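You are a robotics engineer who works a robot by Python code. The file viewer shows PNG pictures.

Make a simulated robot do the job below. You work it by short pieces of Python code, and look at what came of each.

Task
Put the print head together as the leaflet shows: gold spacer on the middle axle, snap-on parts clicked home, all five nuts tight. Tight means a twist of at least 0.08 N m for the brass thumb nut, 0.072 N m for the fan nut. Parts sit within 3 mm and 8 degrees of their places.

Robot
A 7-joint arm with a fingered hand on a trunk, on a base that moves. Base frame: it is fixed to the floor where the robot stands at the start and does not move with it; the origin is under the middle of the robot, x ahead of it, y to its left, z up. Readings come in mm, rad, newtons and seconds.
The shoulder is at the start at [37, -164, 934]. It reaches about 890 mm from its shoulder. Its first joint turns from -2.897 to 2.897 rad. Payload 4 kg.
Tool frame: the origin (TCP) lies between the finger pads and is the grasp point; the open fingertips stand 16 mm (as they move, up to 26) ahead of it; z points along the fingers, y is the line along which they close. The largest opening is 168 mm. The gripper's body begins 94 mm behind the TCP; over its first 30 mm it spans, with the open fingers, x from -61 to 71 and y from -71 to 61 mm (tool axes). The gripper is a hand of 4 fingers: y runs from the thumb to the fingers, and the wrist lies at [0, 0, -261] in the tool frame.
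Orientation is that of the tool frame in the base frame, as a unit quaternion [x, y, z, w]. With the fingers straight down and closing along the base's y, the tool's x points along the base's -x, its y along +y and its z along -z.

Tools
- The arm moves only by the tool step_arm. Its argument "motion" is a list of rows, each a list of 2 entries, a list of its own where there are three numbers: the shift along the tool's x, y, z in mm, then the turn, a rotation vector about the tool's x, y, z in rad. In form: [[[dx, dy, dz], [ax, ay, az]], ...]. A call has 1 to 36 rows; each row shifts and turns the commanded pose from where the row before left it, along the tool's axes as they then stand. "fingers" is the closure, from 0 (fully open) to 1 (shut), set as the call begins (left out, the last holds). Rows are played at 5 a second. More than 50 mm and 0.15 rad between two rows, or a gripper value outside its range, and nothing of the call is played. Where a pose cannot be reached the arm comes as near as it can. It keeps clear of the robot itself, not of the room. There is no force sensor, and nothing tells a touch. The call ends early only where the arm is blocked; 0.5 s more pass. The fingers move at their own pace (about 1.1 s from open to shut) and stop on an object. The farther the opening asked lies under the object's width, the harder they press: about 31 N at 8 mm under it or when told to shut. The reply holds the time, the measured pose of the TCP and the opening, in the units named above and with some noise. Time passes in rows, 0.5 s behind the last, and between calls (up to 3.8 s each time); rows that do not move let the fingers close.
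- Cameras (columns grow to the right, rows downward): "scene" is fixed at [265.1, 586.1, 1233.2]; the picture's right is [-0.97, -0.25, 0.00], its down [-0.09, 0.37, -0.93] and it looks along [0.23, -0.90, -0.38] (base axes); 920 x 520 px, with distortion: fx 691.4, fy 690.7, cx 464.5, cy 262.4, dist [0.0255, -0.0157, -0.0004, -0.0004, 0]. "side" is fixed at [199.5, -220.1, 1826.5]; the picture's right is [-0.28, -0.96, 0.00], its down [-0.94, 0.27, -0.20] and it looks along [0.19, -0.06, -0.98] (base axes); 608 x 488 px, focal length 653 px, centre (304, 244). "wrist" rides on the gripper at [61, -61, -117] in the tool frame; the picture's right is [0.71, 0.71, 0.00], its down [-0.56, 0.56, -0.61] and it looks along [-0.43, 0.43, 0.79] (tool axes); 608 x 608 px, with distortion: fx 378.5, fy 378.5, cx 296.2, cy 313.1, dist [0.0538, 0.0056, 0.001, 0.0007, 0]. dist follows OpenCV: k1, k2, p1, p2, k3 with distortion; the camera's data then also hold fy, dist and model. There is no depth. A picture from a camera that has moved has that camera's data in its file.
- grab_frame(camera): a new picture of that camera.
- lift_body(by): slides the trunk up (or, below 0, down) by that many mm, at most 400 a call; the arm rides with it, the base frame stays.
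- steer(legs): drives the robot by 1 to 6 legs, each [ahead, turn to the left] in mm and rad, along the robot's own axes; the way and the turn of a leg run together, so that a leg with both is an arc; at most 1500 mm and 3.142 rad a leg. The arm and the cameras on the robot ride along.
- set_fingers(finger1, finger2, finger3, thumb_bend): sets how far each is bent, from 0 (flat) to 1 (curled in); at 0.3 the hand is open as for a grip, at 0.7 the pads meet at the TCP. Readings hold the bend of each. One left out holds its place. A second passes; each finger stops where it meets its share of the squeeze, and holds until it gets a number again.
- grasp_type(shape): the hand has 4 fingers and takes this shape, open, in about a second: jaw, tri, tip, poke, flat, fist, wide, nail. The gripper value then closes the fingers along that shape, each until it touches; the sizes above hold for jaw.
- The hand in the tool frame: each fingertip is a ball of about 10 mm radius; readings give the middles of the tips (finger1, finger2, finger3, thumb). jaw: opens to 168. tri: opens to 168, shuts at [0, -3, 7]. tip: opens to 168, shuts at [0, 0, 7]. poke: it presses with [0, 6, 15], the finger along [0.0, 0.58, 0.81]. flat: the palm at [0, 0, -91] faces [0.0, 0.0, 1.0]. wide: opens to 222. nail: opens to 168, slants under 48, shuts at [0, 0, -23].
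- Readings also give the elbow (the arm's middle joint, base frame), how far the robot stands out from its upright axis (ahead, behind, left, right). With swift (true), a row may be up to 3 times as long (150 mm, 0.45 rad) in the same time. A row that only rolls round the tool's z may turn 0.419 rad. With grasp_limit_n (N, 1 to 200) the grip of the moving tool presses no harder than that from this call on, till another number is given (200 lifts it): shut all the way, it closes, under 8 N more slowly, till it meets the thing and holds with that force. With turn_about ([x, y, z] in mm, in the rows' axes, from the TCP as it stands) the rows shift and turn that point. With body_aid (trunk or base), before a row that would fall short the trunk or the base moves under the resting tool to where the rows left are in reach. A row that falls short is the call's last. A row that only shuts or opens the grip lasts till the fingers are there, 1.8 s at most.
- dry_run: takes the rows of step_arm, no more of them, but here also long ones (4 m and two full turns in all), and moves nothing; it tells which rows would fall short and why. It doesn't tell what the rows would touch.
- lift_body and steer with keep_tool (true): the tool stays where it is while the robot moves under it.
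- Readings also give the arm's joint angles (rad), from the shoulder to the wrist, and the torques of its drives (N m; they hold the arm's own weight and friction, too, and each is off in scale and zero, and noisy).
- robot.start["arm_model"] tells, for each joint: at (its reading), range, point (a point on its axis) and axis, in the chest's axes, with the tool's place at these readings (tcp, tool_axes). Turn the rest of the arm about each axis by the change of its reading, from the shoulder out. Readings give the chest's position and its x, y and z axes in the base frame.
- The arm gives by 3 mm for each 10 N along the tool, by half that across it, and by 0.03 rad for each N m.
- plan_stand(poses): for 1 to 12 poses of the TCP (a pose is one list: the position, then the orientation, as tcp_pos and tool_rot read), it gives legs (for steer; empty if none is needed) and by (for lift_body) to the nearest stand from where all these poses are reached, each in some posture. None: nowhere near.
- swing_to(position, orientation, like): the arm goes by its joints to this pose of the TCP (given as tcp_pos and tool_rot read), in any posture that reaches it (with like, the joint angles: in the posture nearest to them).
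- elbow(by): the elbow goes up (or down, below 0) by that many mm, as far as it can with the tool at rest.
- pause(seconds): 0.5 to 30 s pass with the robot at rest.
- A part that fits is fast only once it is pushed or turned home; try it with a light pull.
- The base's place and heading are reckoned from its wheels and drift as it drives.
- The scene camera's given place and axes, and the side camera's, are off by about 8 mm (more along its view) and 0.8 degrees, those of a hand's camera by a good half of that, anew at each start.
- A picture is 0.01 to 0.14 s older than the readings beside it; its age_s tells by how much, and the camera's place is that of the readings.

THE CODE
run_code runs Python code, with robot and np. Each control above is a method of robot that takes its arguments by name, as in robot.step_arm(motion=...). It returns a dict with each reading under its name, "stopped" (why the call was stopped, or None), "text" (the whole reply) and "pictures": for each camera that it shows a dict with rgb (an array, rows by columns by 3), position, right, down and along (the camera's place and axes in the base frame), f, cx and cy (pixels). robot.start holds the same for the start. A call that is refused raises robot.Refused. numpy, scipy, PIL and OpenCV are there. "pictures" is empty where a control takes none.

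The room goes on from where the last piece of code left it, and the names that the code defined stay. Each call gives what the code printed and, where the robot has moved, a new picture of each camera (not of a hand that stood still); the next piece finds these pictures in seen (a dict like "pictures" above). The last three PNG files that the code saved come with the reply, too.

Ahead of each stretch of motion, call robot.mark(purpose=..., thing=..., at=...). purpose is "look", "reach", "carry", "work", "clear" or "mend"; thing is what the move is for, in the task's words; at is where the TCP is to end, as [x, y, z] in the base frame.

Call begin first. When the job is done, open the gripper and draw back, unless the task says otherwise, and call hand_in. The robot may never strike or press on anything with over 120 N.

Request:
begin()

```text
The code runs in /workdir/runs/start0.
time_s: 0.0
tcp_pos: [175.1, -432.8, 1054.2]
tool_rot: [0.0, 1.0, 0.0, 0.0]
grip_width: 168.1
shape: jaw
bend: [0.3, 0.3, 0.3, 0.3]
fingertips: [[93.5, -0.6, 7.4], [0.0, 92.4, 7.2], [-92.6, -0.1, 6.8], [-0.4, -92.7, 6.8]]
joint angles: [1.709, -0.504, -0.061, 1.632, -0.454, 1.571, -2.321]
joint torques: [0.6, 0.08, -7.33, -6.12, 0.04, -0.09, -0.01]
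elbow: [42.2, -180.4, 1276.6]
trunk travel left (down, up): [-498.0, 92.0]
robot x, y, heading: [-0.4, -2.3, 0.001]
stands out: [280.0, 255.0, 267.0, 536.0]
chest position: [0.4, -0.7, 1014.1]
chest axes: [[1.0, 0.0, 0.0], [0.0, 1.0, 0.0001], [0.0, -0.0001, 1.0]]
at 0 s; pictures: scene, wrist, side
```

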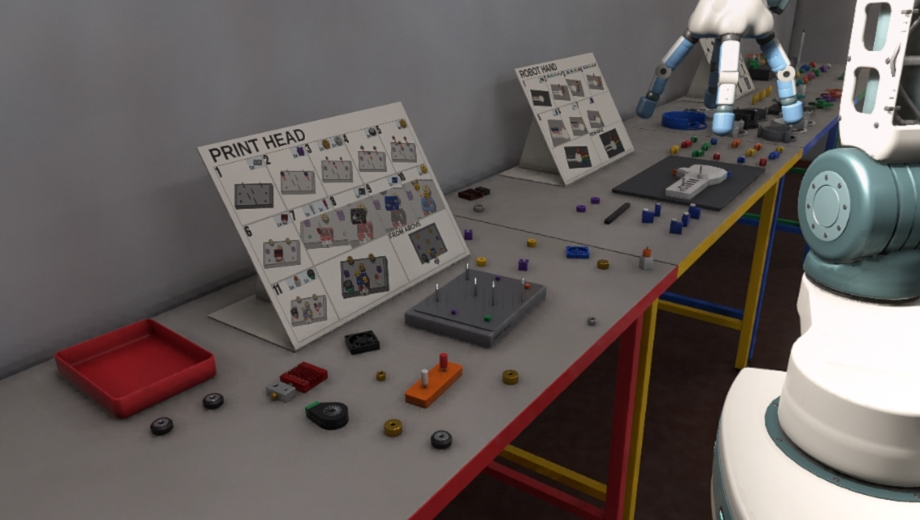

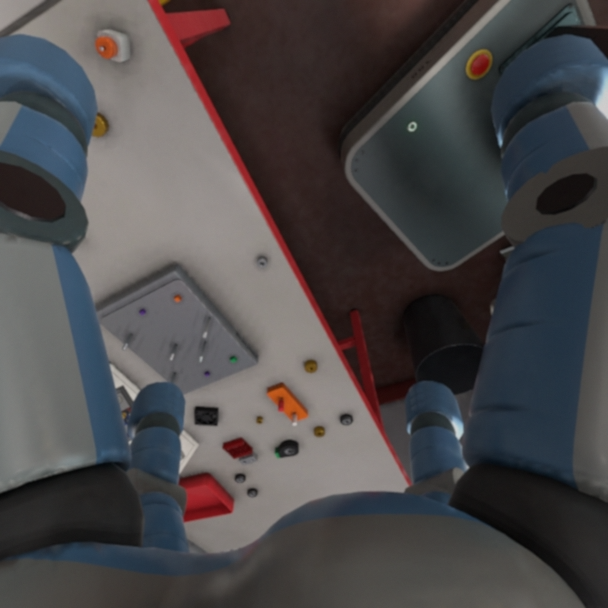

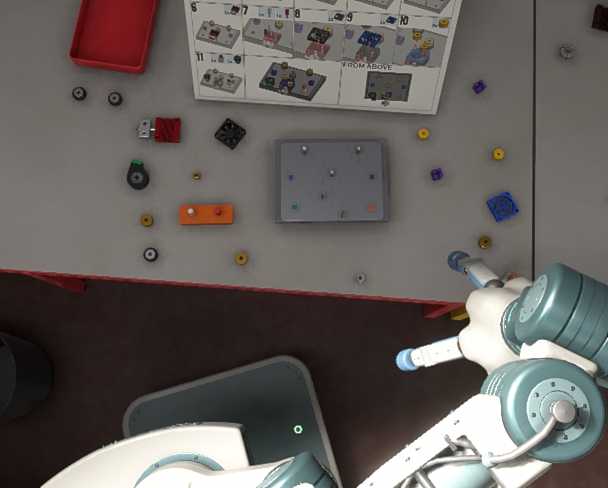

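```python
import numpy as np, cv2
from PIL import Image
print(robot.start.keys())
P=robot.start['pictures']
for k,v in P.items():
    print(k,{a:(b if a!='rgb' else b.shape) for a,b in v.items()})
print(robot.start['arm_model'])
def crop(img,box,s,name,interp=cv2.INTER_CUBIC):
    x0,y0,x1,y1=box
    c=cv2.resize(img[y0:y1,x0:x1],None,fx=s,fy=s,interpolation=interp)
    Image.fromarray(c).save(name)
    return c
crop(P['scene']['rgb'],(190,90,480,360),4,'a.png')
crop(P['side']['rgb'],(170,0,470,130),4,'b.png')
crop(P['side']['rgb'],(50,60,550,310),2.5,'c.png')
```

```text
dict_keys(['stopped', 'text', 'time_s', 'tcp_pos', 'tool_rot', 'grip_width', 'shape', 'bend', 'fingertips', 'joint angles', 'joint torques', 'elbow', 'trunk travel left (down, up)', 'robot x, y, heading', 'stands out', 'chest position', 'chest axes', 'pictures', 'arm_model'])
scene {'position': array([ 265.1,  586.1, 1233.2]), 'right': array([-0.969 , -0.2471,  0.    ]), 'down': array([-0.0934,  0.3662, -0.9259]), 'along': array([ 0.2287, -0.8972, -0.3779]), 'f': 691.4, 'cx': 464.5, 'cy': 262.4, 'fy': 690.7, 'dist': array([ 0.0255, -0.0157, -0.0004, -0.0004,  0.    ]), 'model': 'radial', 'age_s': 0.029, 'rgb': (520, 920, 3)}
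wrist {'position': array([ 114.5, -492.6, 1168.2]), 'right': array([-7.066e-01,  7.076e-01, -2.000e-04]), 'down': array([0.5582, 0.5576, 0.6144]), 'along': array([ 0.4349,  0.4341, -0.7889]), 'f': 378.5, 'cx': 296.2, 'cy': 313.1, 'fy': 378.5, 'dist': array([0.0538, 0.0056, 0.001 , 0.0007, 0.    ]), 'model': 'radial', 'age_s': 0.039, 'rgb': (608, 608, 3)}
side {'position': array([ 199.5, -220.1, 1826.5]), 'right': array([-0.2804, -0.9599,  0.    ]), 'down': array([-0.941 ,  0.2749, -0.1972]), 'along': array([ 0.1893, -0.0553, -0.9804]), 'f': 652.8, 'cx': 304.0, 'cy': 244.0, 'age_s': 0.045, 'rgb': (488, 608, 3)}
{'at': [1.7078, -0.5044, -0.06178, 1.63258, -0.45344, 1.57062, -2.32059], 'range': [[-2.86234, 2.86234], [-2.35619, 2.35619], [-1.46608, 2.05949], [0.03491, 2.56563], [-1.46608, 1.46608], [-2.00713, 2.00713], [-3.00197, 3.00197]], 'point': [[60.0, 0.1, -159.7], [37.4, -164.4, -79.7], [37.4, -164.4, 0.1], [44.5, -182.7, 264.1], [120.4, -380.1, 300.0], [175.2, -431.2, 300.0], [175.2, -431.2, 230.0]], 'axis': [[0.0, -0.0001, -1.0], [0.0, -0.0001, -1.0], [0.9333, 0.3592, -0.0001], [0.9333, 0.3592, -0.0001], [-0.0001, -0.0001, -1.0], [0.6816, 0.7318, -0.0001], [0.0, -0.0001, -1.0]], 'slides': [False, False, False, False, False, False, False], 'tcp': [175.2, -431.2, 39.2], 'tool_axes': [[-1.0, 0.0002, 0.0], [0.0002, 1.0, -0.0001], [0.0, -0.0001, -1.0]]}
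at 0 s; pictures: a.png, b.png, c.png
```

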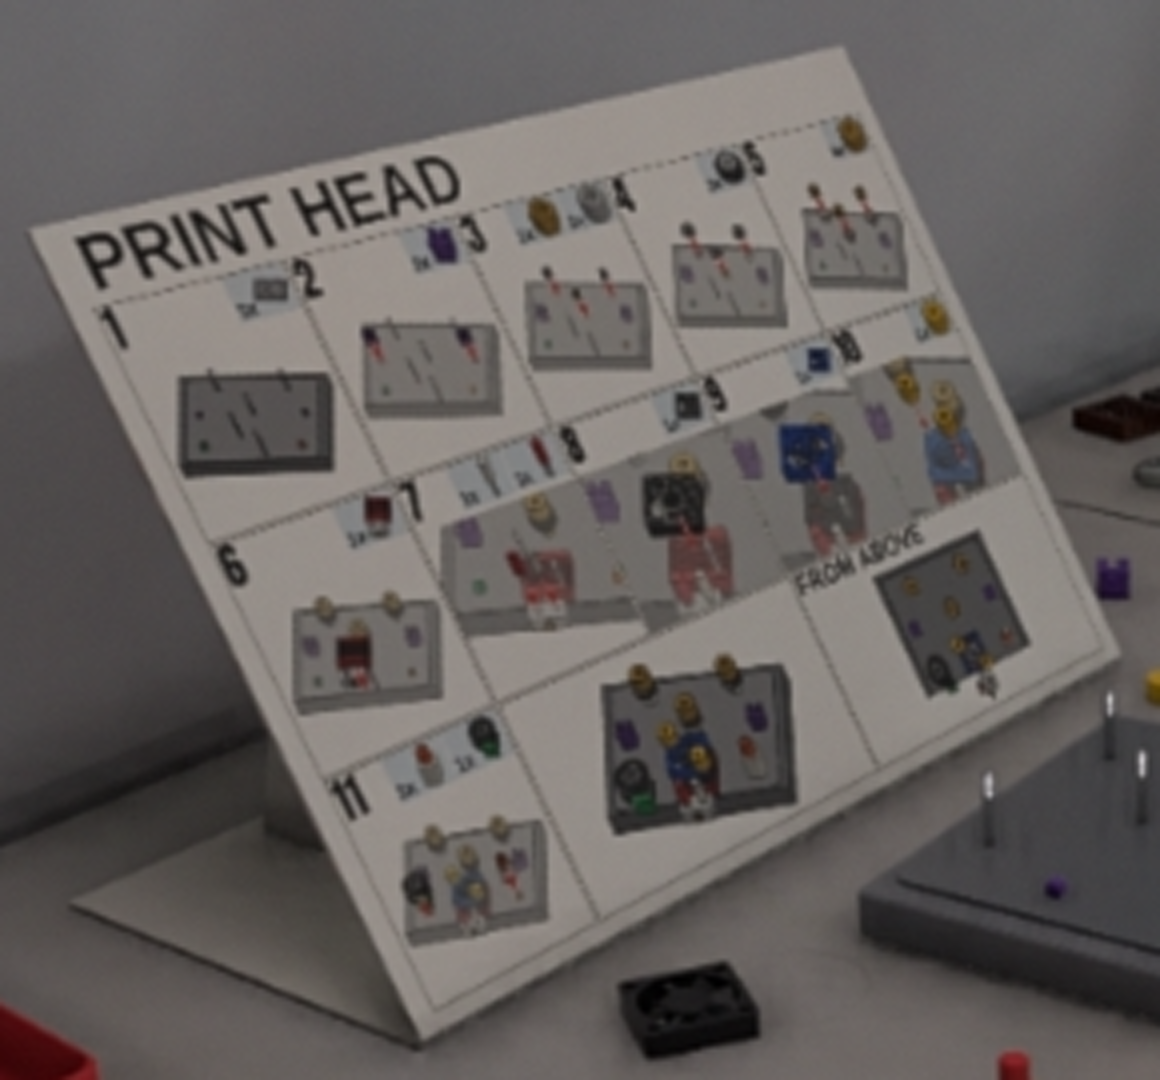

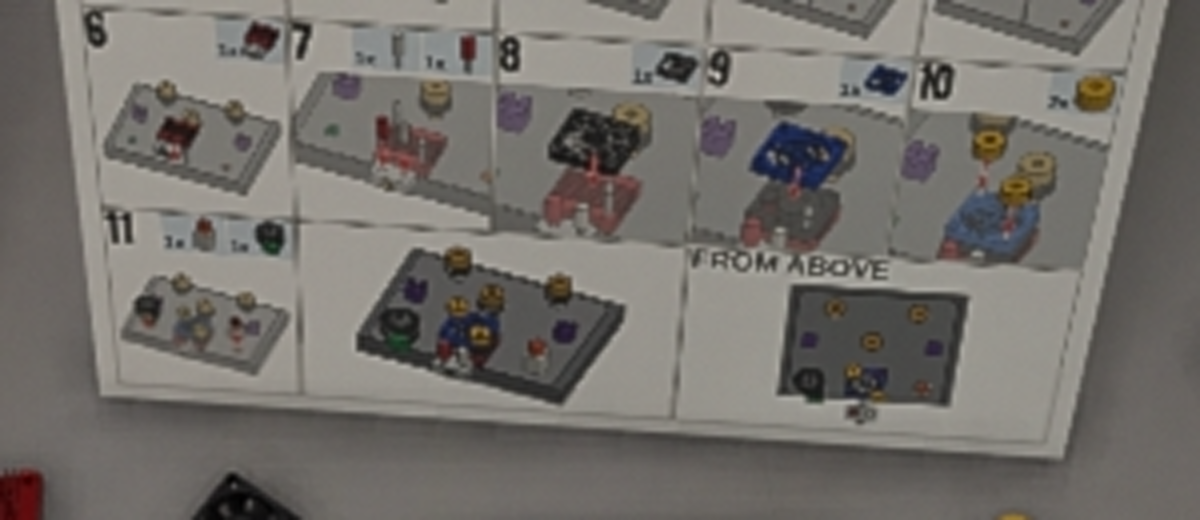

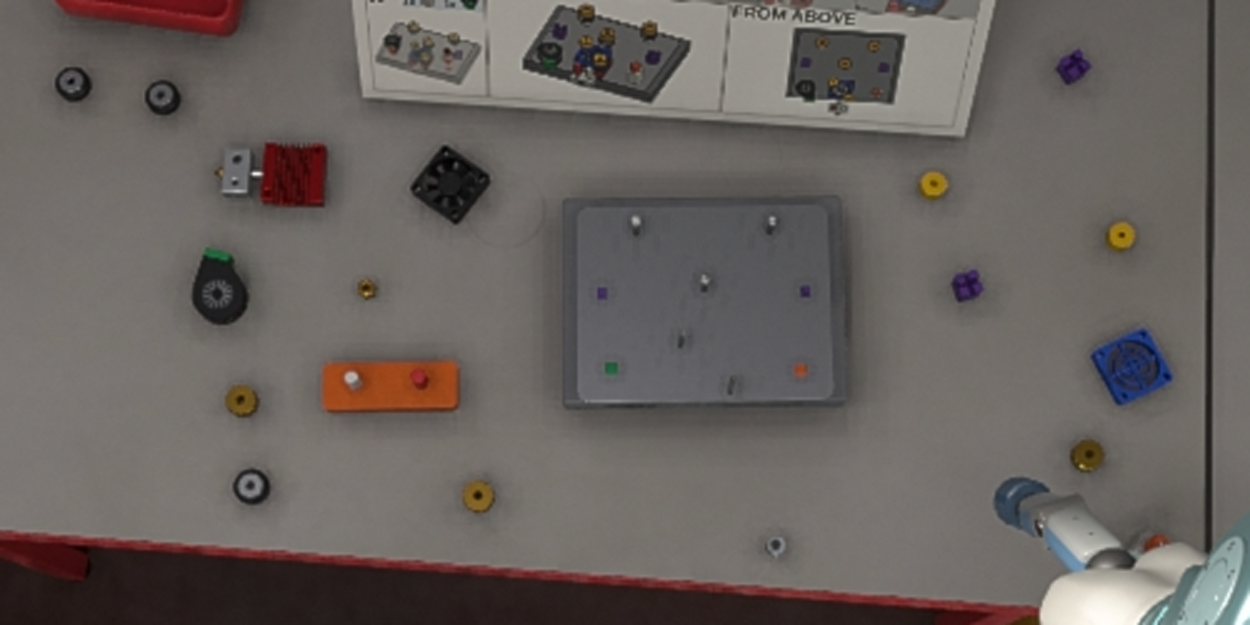

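```python
import time
def avg(cam,n=8):
    acc=None
    for i in range(n):
        r=robot.grab_frame(camera=cam)
        p=r['pictures'][cam]
        acc=p['rgb'].astype(float) if acc is None else acc+p['rgb']
    q=dict(p); q['rgb']=np.clip(acc/n,0,255).round().astype(np.uint8); q['f32']=(acc/n).astype(np.float32)
    return q
t=time.time()
S0=avg('scene',12); D0=avg('side',12); W0=avg('wrist',6)
print(time.time()-t)
r=robot.grab_frame(camera='side'); print(r['text'])
def enh(c,g=1.6):
    return np.clip(c.astype(float)*g,0,255).astype(np.uint8)
src=np.float32([[197,146.5],[401,101.5],[470,254],[295,350]])
H=cv2.getPerspectiveTransform(src,np.float32([[0,0],[1500,0],[1500,1100],[0,1100]]))
Image.fromarray(enh(cv2.warpPerspective(S0['f32'],H,(1500,1100),flags=cv2.INTER_LANCZOS4))).save('a.png')
crop(enh(S0['f32']),(130,330,540,470),3.5,'b.png',cv2.INTER_LANCZOS4)
crop(enh(S0['f32']),(390,170,720,360),4.5,'c.png',cv2.INTER_LANCZOS4)
```

```text
24.627082347869873
taken
at 0 s; pictures: a.png, b.png, c.png
```

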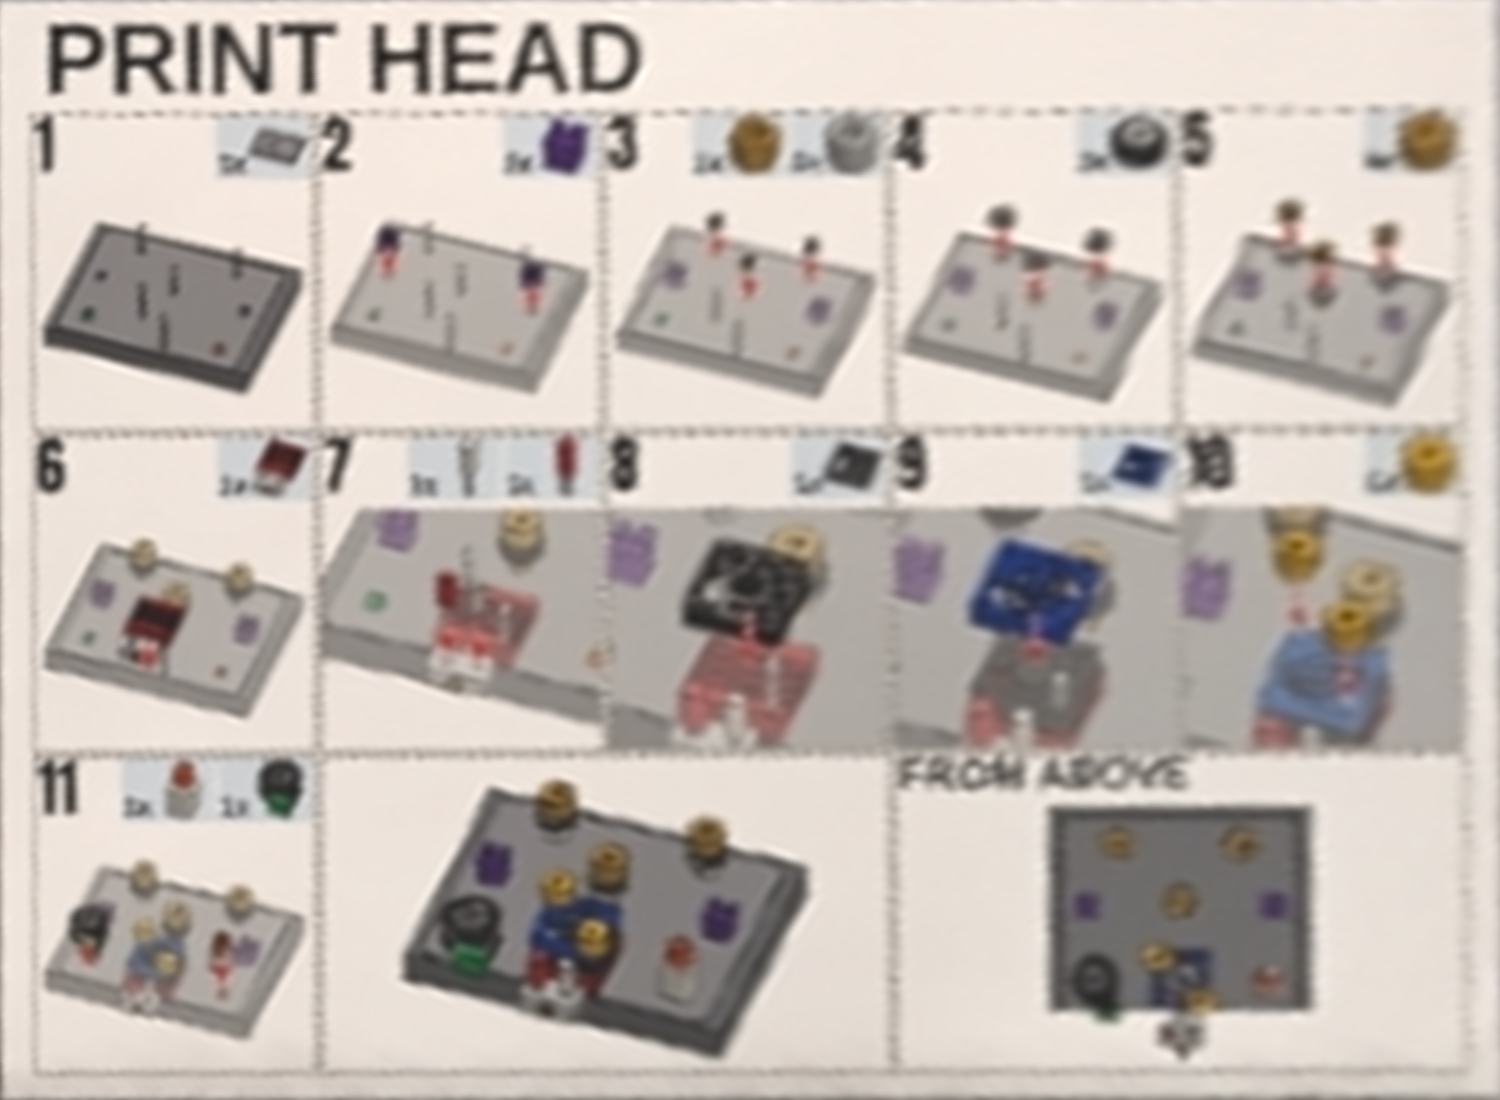

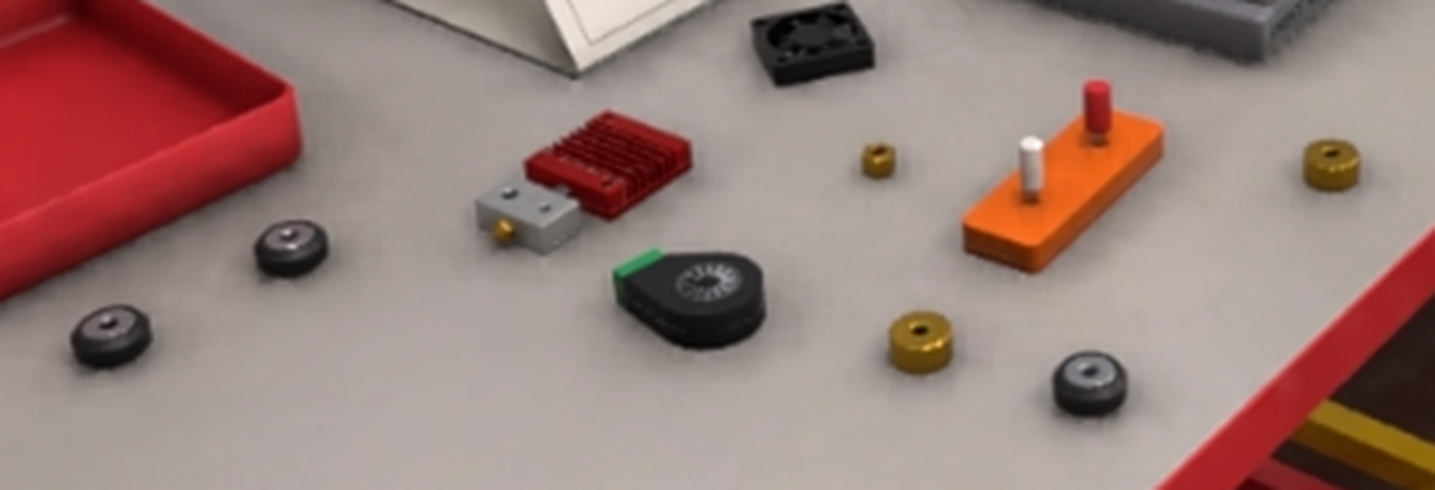

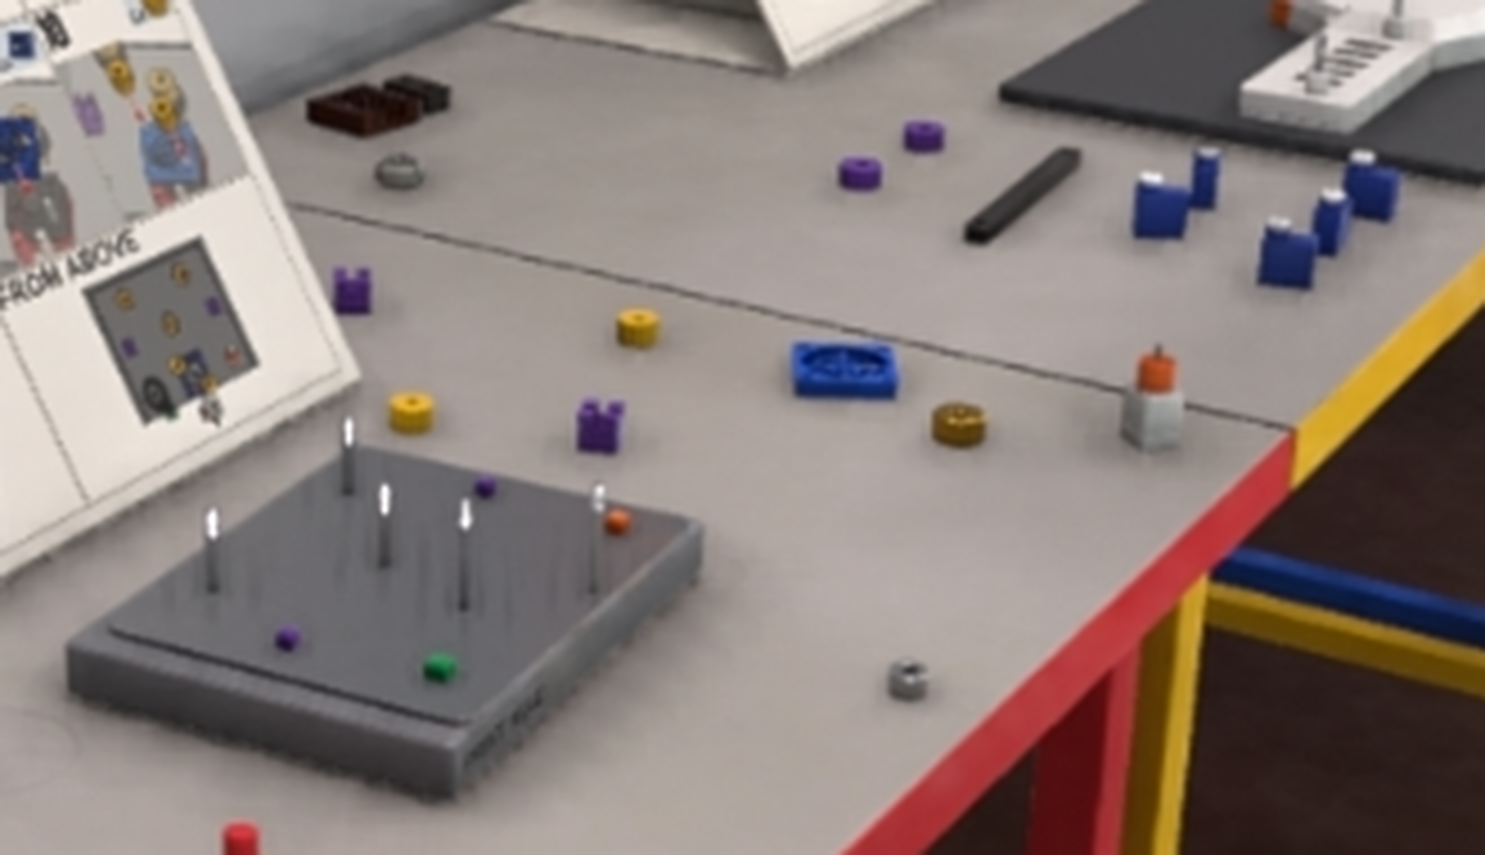

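```python
crop(enh(D0['f32'],1.5),(0,0,608,330),2.6,'a.png',cv2.INTER_LANCZOS4)
crop(enh(W0['f32'],1.3),(80,0,420,540),2.4,'b.png',cv2.INTER_LANCZOS4)
crop(enh(S0['f32'],1.5),(0,200,720,520),2.2,'c.png',cv2.INTER_LANCZOS4)
```

```text
at 0 s; pictures: a.png, b.png, c.png
```

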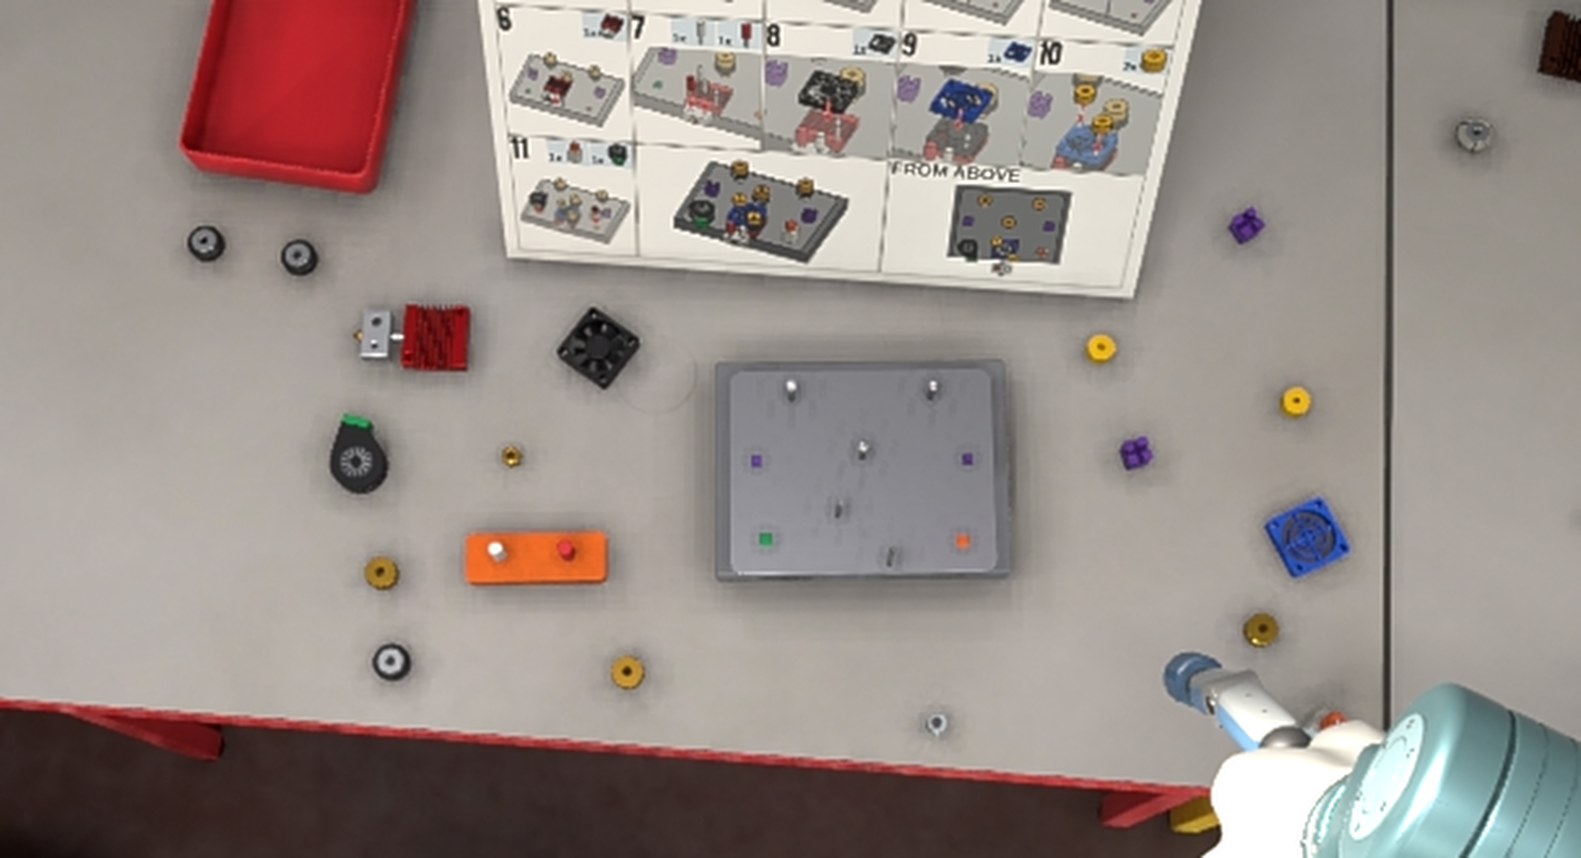

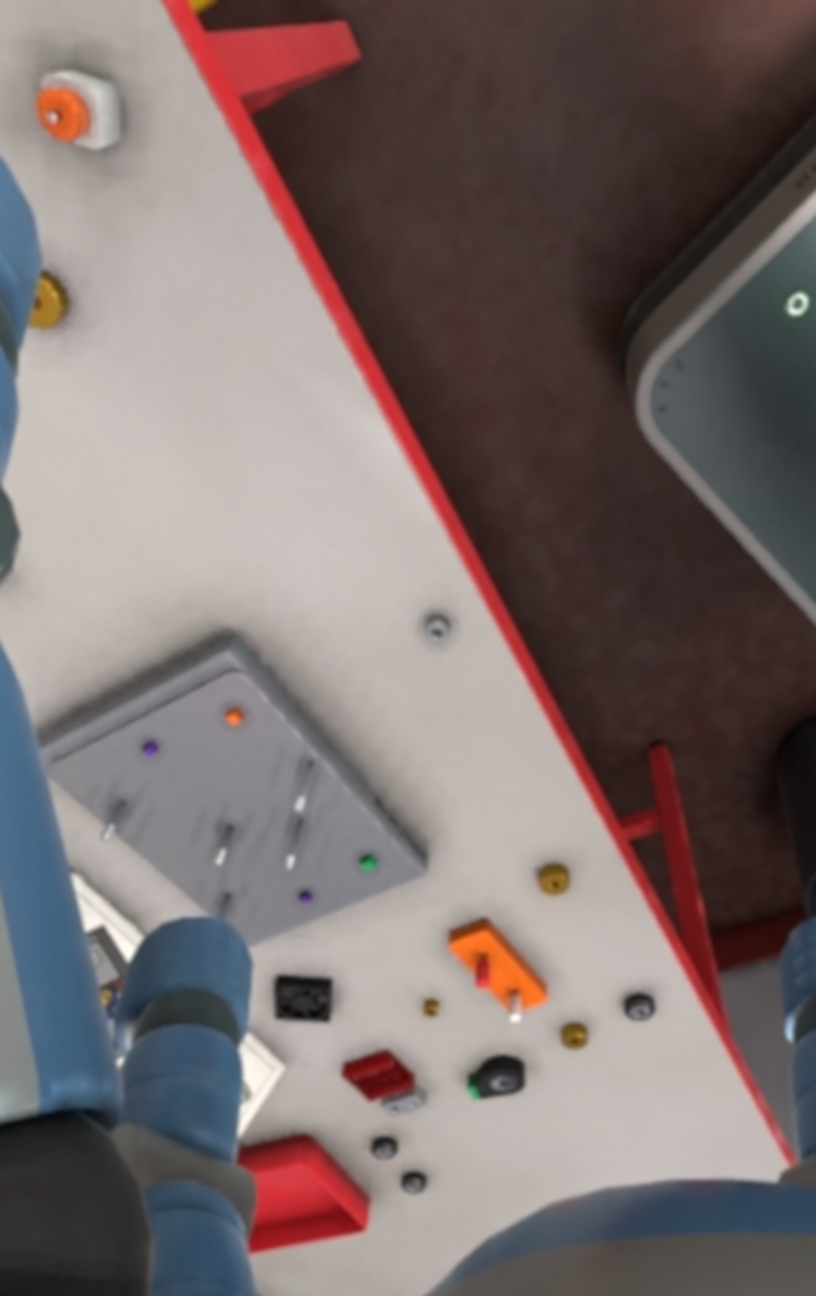

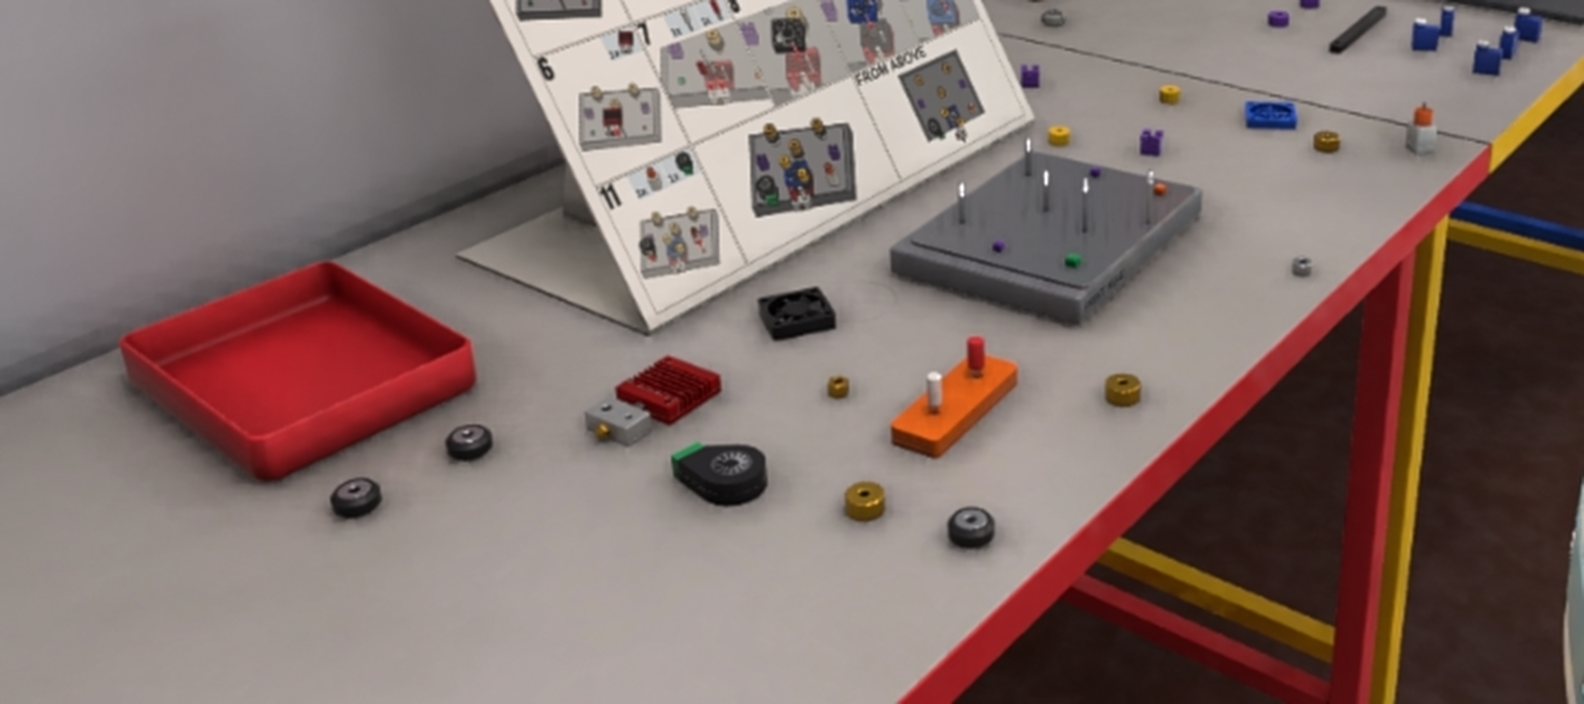

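```python
def tile(ims,name,cols=None):
    h=max(i.shape[0] for i in ims); w=max(i.shape[1] for i in ims)
    cols=cols or len(ims); rows=(len(ims)+cols-1)//cols
    T=np.zeros((h*rows,w*cols,3),np.uint8)
    for k,i in enumerate(ims):
        T[(k//cols)*h:(k//cols)*h+i.shape[0],(k%cols)*w:(k%cols)*w+i.shape[1]]=i
    Image.fromarray(T).save(name)
def z(img,c,r,size=400,g=1.0):
    img=img['f32'] if isinstance(img,dict) and 'f32' in img else (img['rgb'] if isinstance(img,dict) else img)
    s=size/(2*r)
    M=np.array([[s,0,size/2-s*c[0]],[0,s,size/2-s*c[1]]])
    return enh(cv2.warpAffine(img.astype(np.float32),M,(size,size),flags=cv2.INTER_LANCZOS4),g)
tile([z(D0,(298,429),20),z(W0,(412,126),20),z(D0,(567,52),20,g=1.5),z(S0,(478,208),20,g=1.5),z(D0,(361,278),20,g=1.5),z(S0,(592,321),20,g=1.5),z(W0,(262,261),20,g=1.3),z(S0,(646,258),20,g=1.5)],'a.png',4)
tile([z(S0,(135,365),90,800,g=1.8),z(D0,(115,40),60,800,g=1.8)],'b.png')
crop(enh(S0['f32'],1.6),(440,20,860,270),3.6,'c.png',cv2.INTER_LANCZOS4)
```

```text
at 0 s; pictures: a.png, b.png, c.png
```

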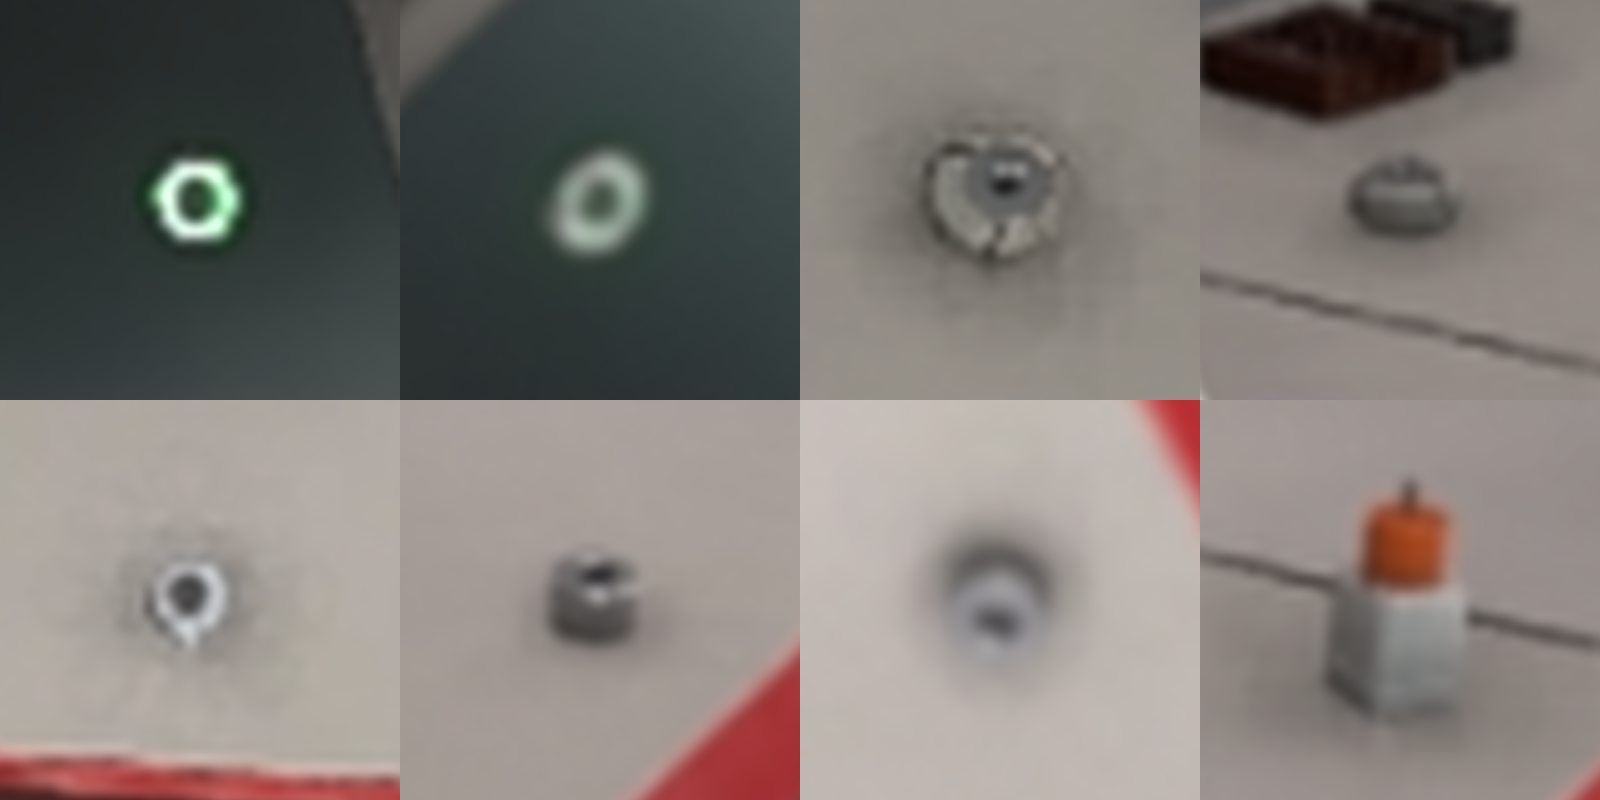

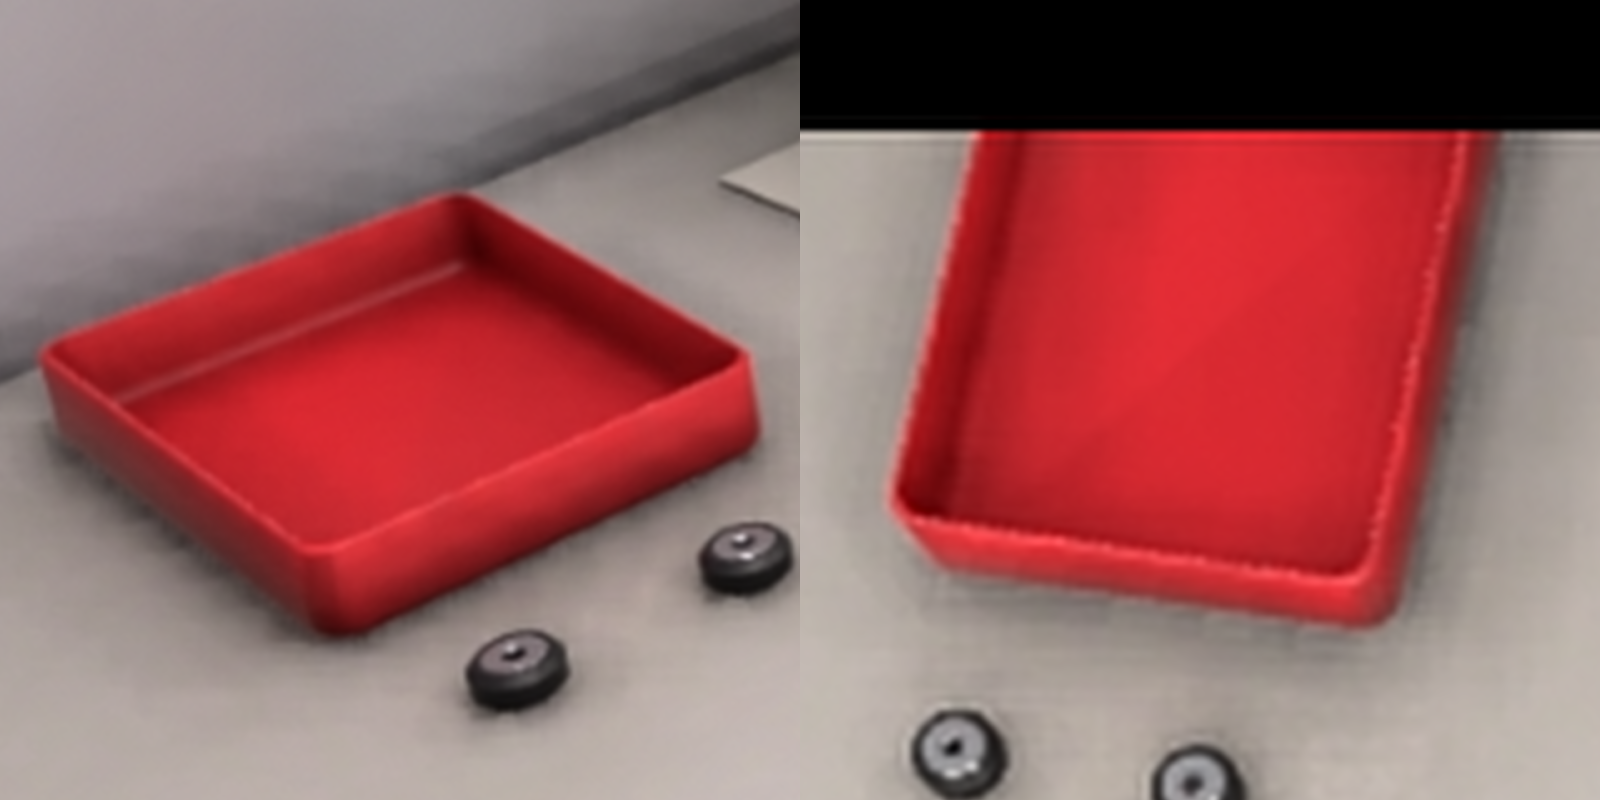

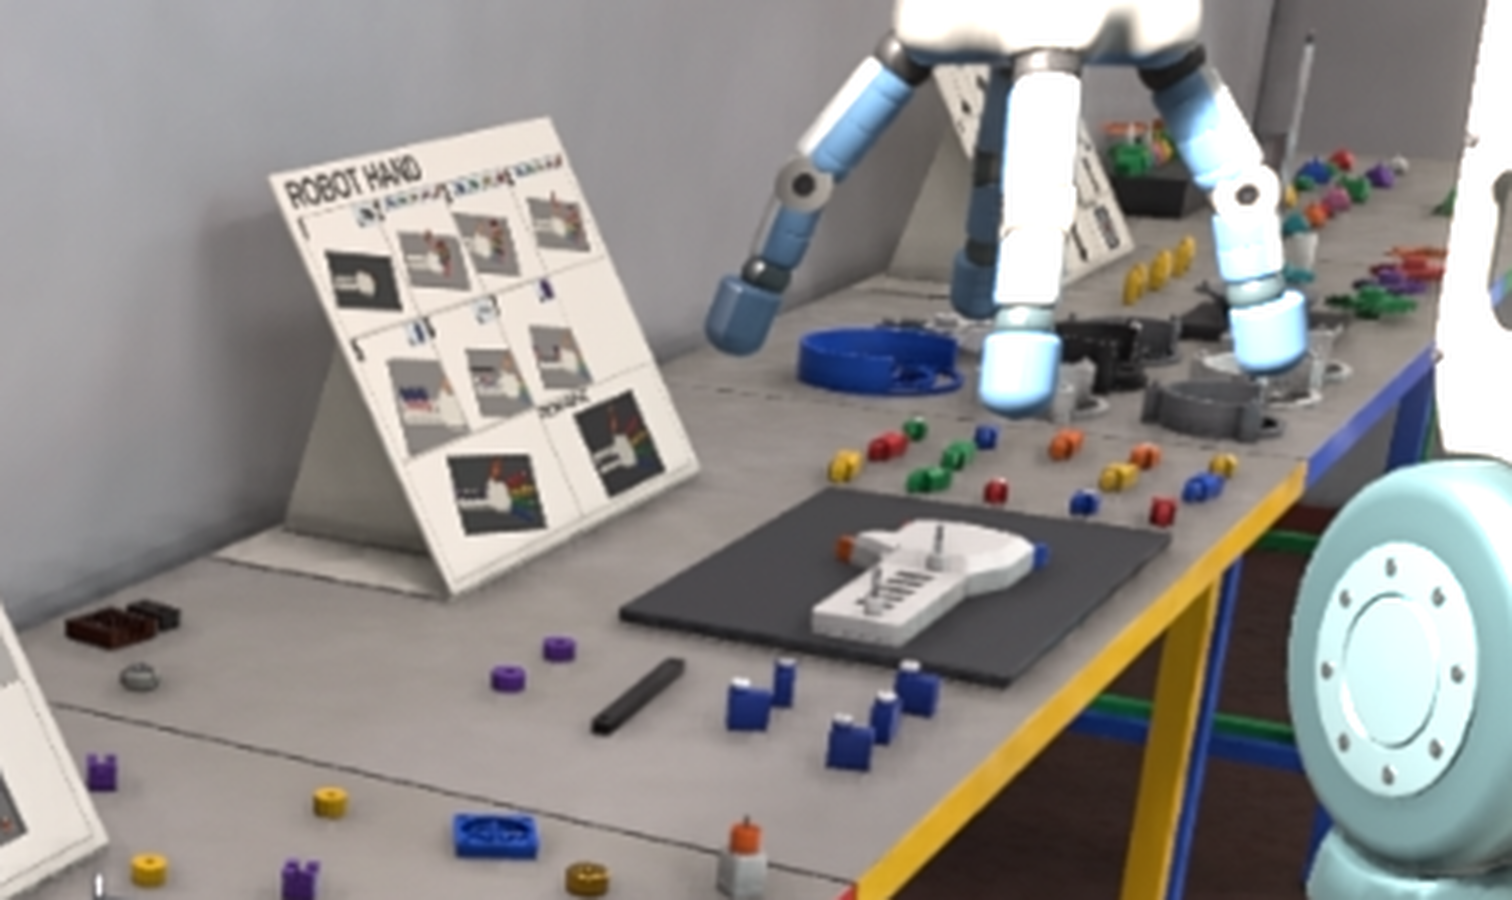

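```python
for i in range(4):
    r=robot.grab_frame(camera='wrist'); p=r['pictures']['wrist']
    print(list(r.keys()),p['position'],p['right'],p['along'],p['age_s'])
print([m for m in dir(robot) if not m.startswith('_')])
from scipy.spatial.transform import Rotation as Rot
from scipy.optimize import least_squares
np.set_printoptions(precision=2,suppress=True,linewidth=160)
class Cam:
    def __init__(s,p=None,**k):
        if p is not None:
            s.t=np.array(p['position'],float)
            R=np.array([p['right'],p['down'],p['along']],float).T
            u,_,v=np.linalg.svd(R); s.R=u@v
            s.fx=p['f']; s.fy=p.get('fy',p['f']); s.cx=p['cx']; s.cy=p['cy']; s.d=np.array(p.get('dist',np.zeros(5)),float)
    def copy(s,R=None,t=None):
        c=Cam(); c.__dict__.update(s.__dict__)
        if R is not None: c.R=R
        if t is not None: c.t=t
        return c
    def proj(s,X):
        X=np.asarray(X,float); q=(X-s.t)@s.R
        x=q[...,0]/q[...,2]; y=q[...,1]/q[...,2]; r2=x*x+y*y; k1,k2,p1,p2,k3=s.d
        f=1+k1*r2+k2*r2*r2+k3*r2**3
        xd=x*f+2*p1*x*y+p2*(r2+2*x*x); yd=y*f+p1*(r2+2*y*y)+2*p2*x*y
        return np.stack([s.fx*xd+s.cx,s.fy*yd+s.cy],-1)
    def ray(s,uv):
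        uv=np.asarray(uv,float)
        xd=(uv[...,0]-s.cx)/s.fx; yd=(uv[...,1]-s.cy)/s.fy; x=xd.copy(); y=yd.copy(); k1,k2,p1,p2,k3=s.d
        for _ in range(10):
            r2=x*x+y*y; f=1+k1*r2+k2*r2*r2+k3*r2**3
            x,y=(xd-2*p1*x*y-p2*(r2+2*x*x))/f,(yd-p1*(r2+2*y*y)-2*p2*x*y)/f
        d=np.stack([x,y,np.ones_like(x)],-1)@s.R.T
        return d/np.linalg.norm(d,axis=-1,keepdims=True)
    def onz(s,uv,zz):
        d=s.ray(uv); return s.t+d*((zz-s.t[2])/d[...,2])[...,None]
def tri(obs):
    A=np.zeros((3,3)); b=np.zeros(3)
    for c,uv in obs:
        d=c.ray(uv); M=np.eye(3)-np.outer(d,d); A+=M; b+=M@c.t
    X=np.linalg.solve(A,b)
    r=least_squares(lambda X:np.concatenate([c.proj(X)-np.array(uv) for c,uv in obs]),X)
    return r.x,r.fun
cS,cD,cW=Cam(S0),Cam(D0),Cam(W0)
pts={'purpL':((453.7,312),(290.7,177),(207.3,373.3)),'purpR':((497.6,278.3),(372,176.6),(142.5,311.5)),'green':((487.6,318.5),(294.5,207.3),(233.3,359)),'orange':((527,286),(370.3,208),(177.5,298.5)),
'gsp':((592,319.5),(361,278),(262,262)),'nut1':((510.5,374),(241.3,258.4),(310.5,367)),'wheel3':((441.5,436),(150.5,254.5),(346.3,420.5))}
for k,(a,b,c) in pts.items():
    print(k,tri([(cS,a),(cD,b)]),tri([(cS,a),(cD,b),(cW,c)]))
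```

```text
['stopped', 'text', 'taken', 'pictures'] [ 114.5 -492.6 1168.2] [-7.066e-01  7.076e-01 -2.000e-04] [ 0.4349  0.4341 -0.7889] 0.039
['stopped', 'text', 'taken', 'pictures'] [ 114.5 -492.6 1168.2] [-7.066e-01  7.076e-01 -2.000e-04] [ 0.4349  0.4341 -0.7889] 0.039
['stopped', 'text', 'taken', 'pictures'] [ 114.5 -492.6 1168.2] [-7.066e-01  7.076e-01 -2.000e-04] [ 0.4349  0.4341 -0.7889] 0.039
['stopped', 'text', 'taken', 'pictures'] [ 114.5 -492.6 1168.2] [-7.066e-01  7.076e-01 -2.000e-04] [ 0.4349  0.4341 -0.7889] 0.039
['Refused', 'start']
purpL (array([ 509.48, -290.13,  785.1 ]), array([-3.11, -0.97,  1.43,  3.39])) (array([ 507.95, -291.12,  780.63]), array([-1.9 ,  1.59,  2.31,  4.86, -2.3 ,  3.04]))
purpR (array([ 471.64, -418.97,  788.73]), array([-3.28, -0.94,  1.27,  3.26])) (array([ 469.71, -420.71,  782.84]), array([-1.95,  2.1 ,  2.24,  5.09, -2.2 ,  2.89]))
green (array([ 457.21, -281.64,  785.14]), array([-3.43, -0.97,  1.48,  3.81])) (array([ 455.88, -283.02,  781.23]), array([-2.34,  1.15,  2.53,  4.91, -1.76,  2.62]))
orange (array([ 420.76, -400.05,  788.88]), array([-3.54, -0.92,  1.29,  3.6 ])) (array([ 418.85, -401.54,  784.29]), array([-2.27,  1.49,  2.22,  5.13, -1.89,  2.43]))
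gsp (array([ 315.29, -353.54,  765.91]), array([-4.37, -0.88,  1.39,  4.78])) (array([ 313.83, -355.04,  763.23]), array([-3.41,  0.4 ,  2.38,  5.6 , -1.11,  1.6 ]))
nut1 (array([ 402.49, -174.29,  764.48]), array([-3.51, -0.89,  1.55,  4.4 ])) (array([ 401.88, -176.46,  761.07]), array([-2.78,  0.59,  3.1 ,  4.73, -0.84,  2.33]))
wheel3 (array([452.37, -31.6 , 760.74]), array([-2.79, -0.82,  1.59,  3.99])) (array([452.17, -33.08, 758.19]), array([-2.21,  0.32,  2.84,  4.13, -0.82,  2.24]))
at 0 s; pictures: none, as the robot has not moved
```

```python
def hp(img,s=25,g=6):
    f=img['f32'].mean(2); b=cv2.medianBlur(f.astype(np.uint8),2*s+1).astype(np.float32)
    return np.dstack([np.clip(128+g*(f-b),0,255).astype(np.uint8)]*3)
crop(hp(D0),(0,0,608,330),2.6,'a.png')
crop(hp(S0),(0,150,760,520),2.1,'b.png')
L=enh(cv2.warpPerspective(S0['f32'],np.diag([2,2,1])@H,(3000,2200),flags=cv2.INTER_LANCZOS4))
Image.fromarray(L[200:900,1150:3000]).save('c.png')
```

```text
at 0 s; pictures: a.png, b.png, c.png
```

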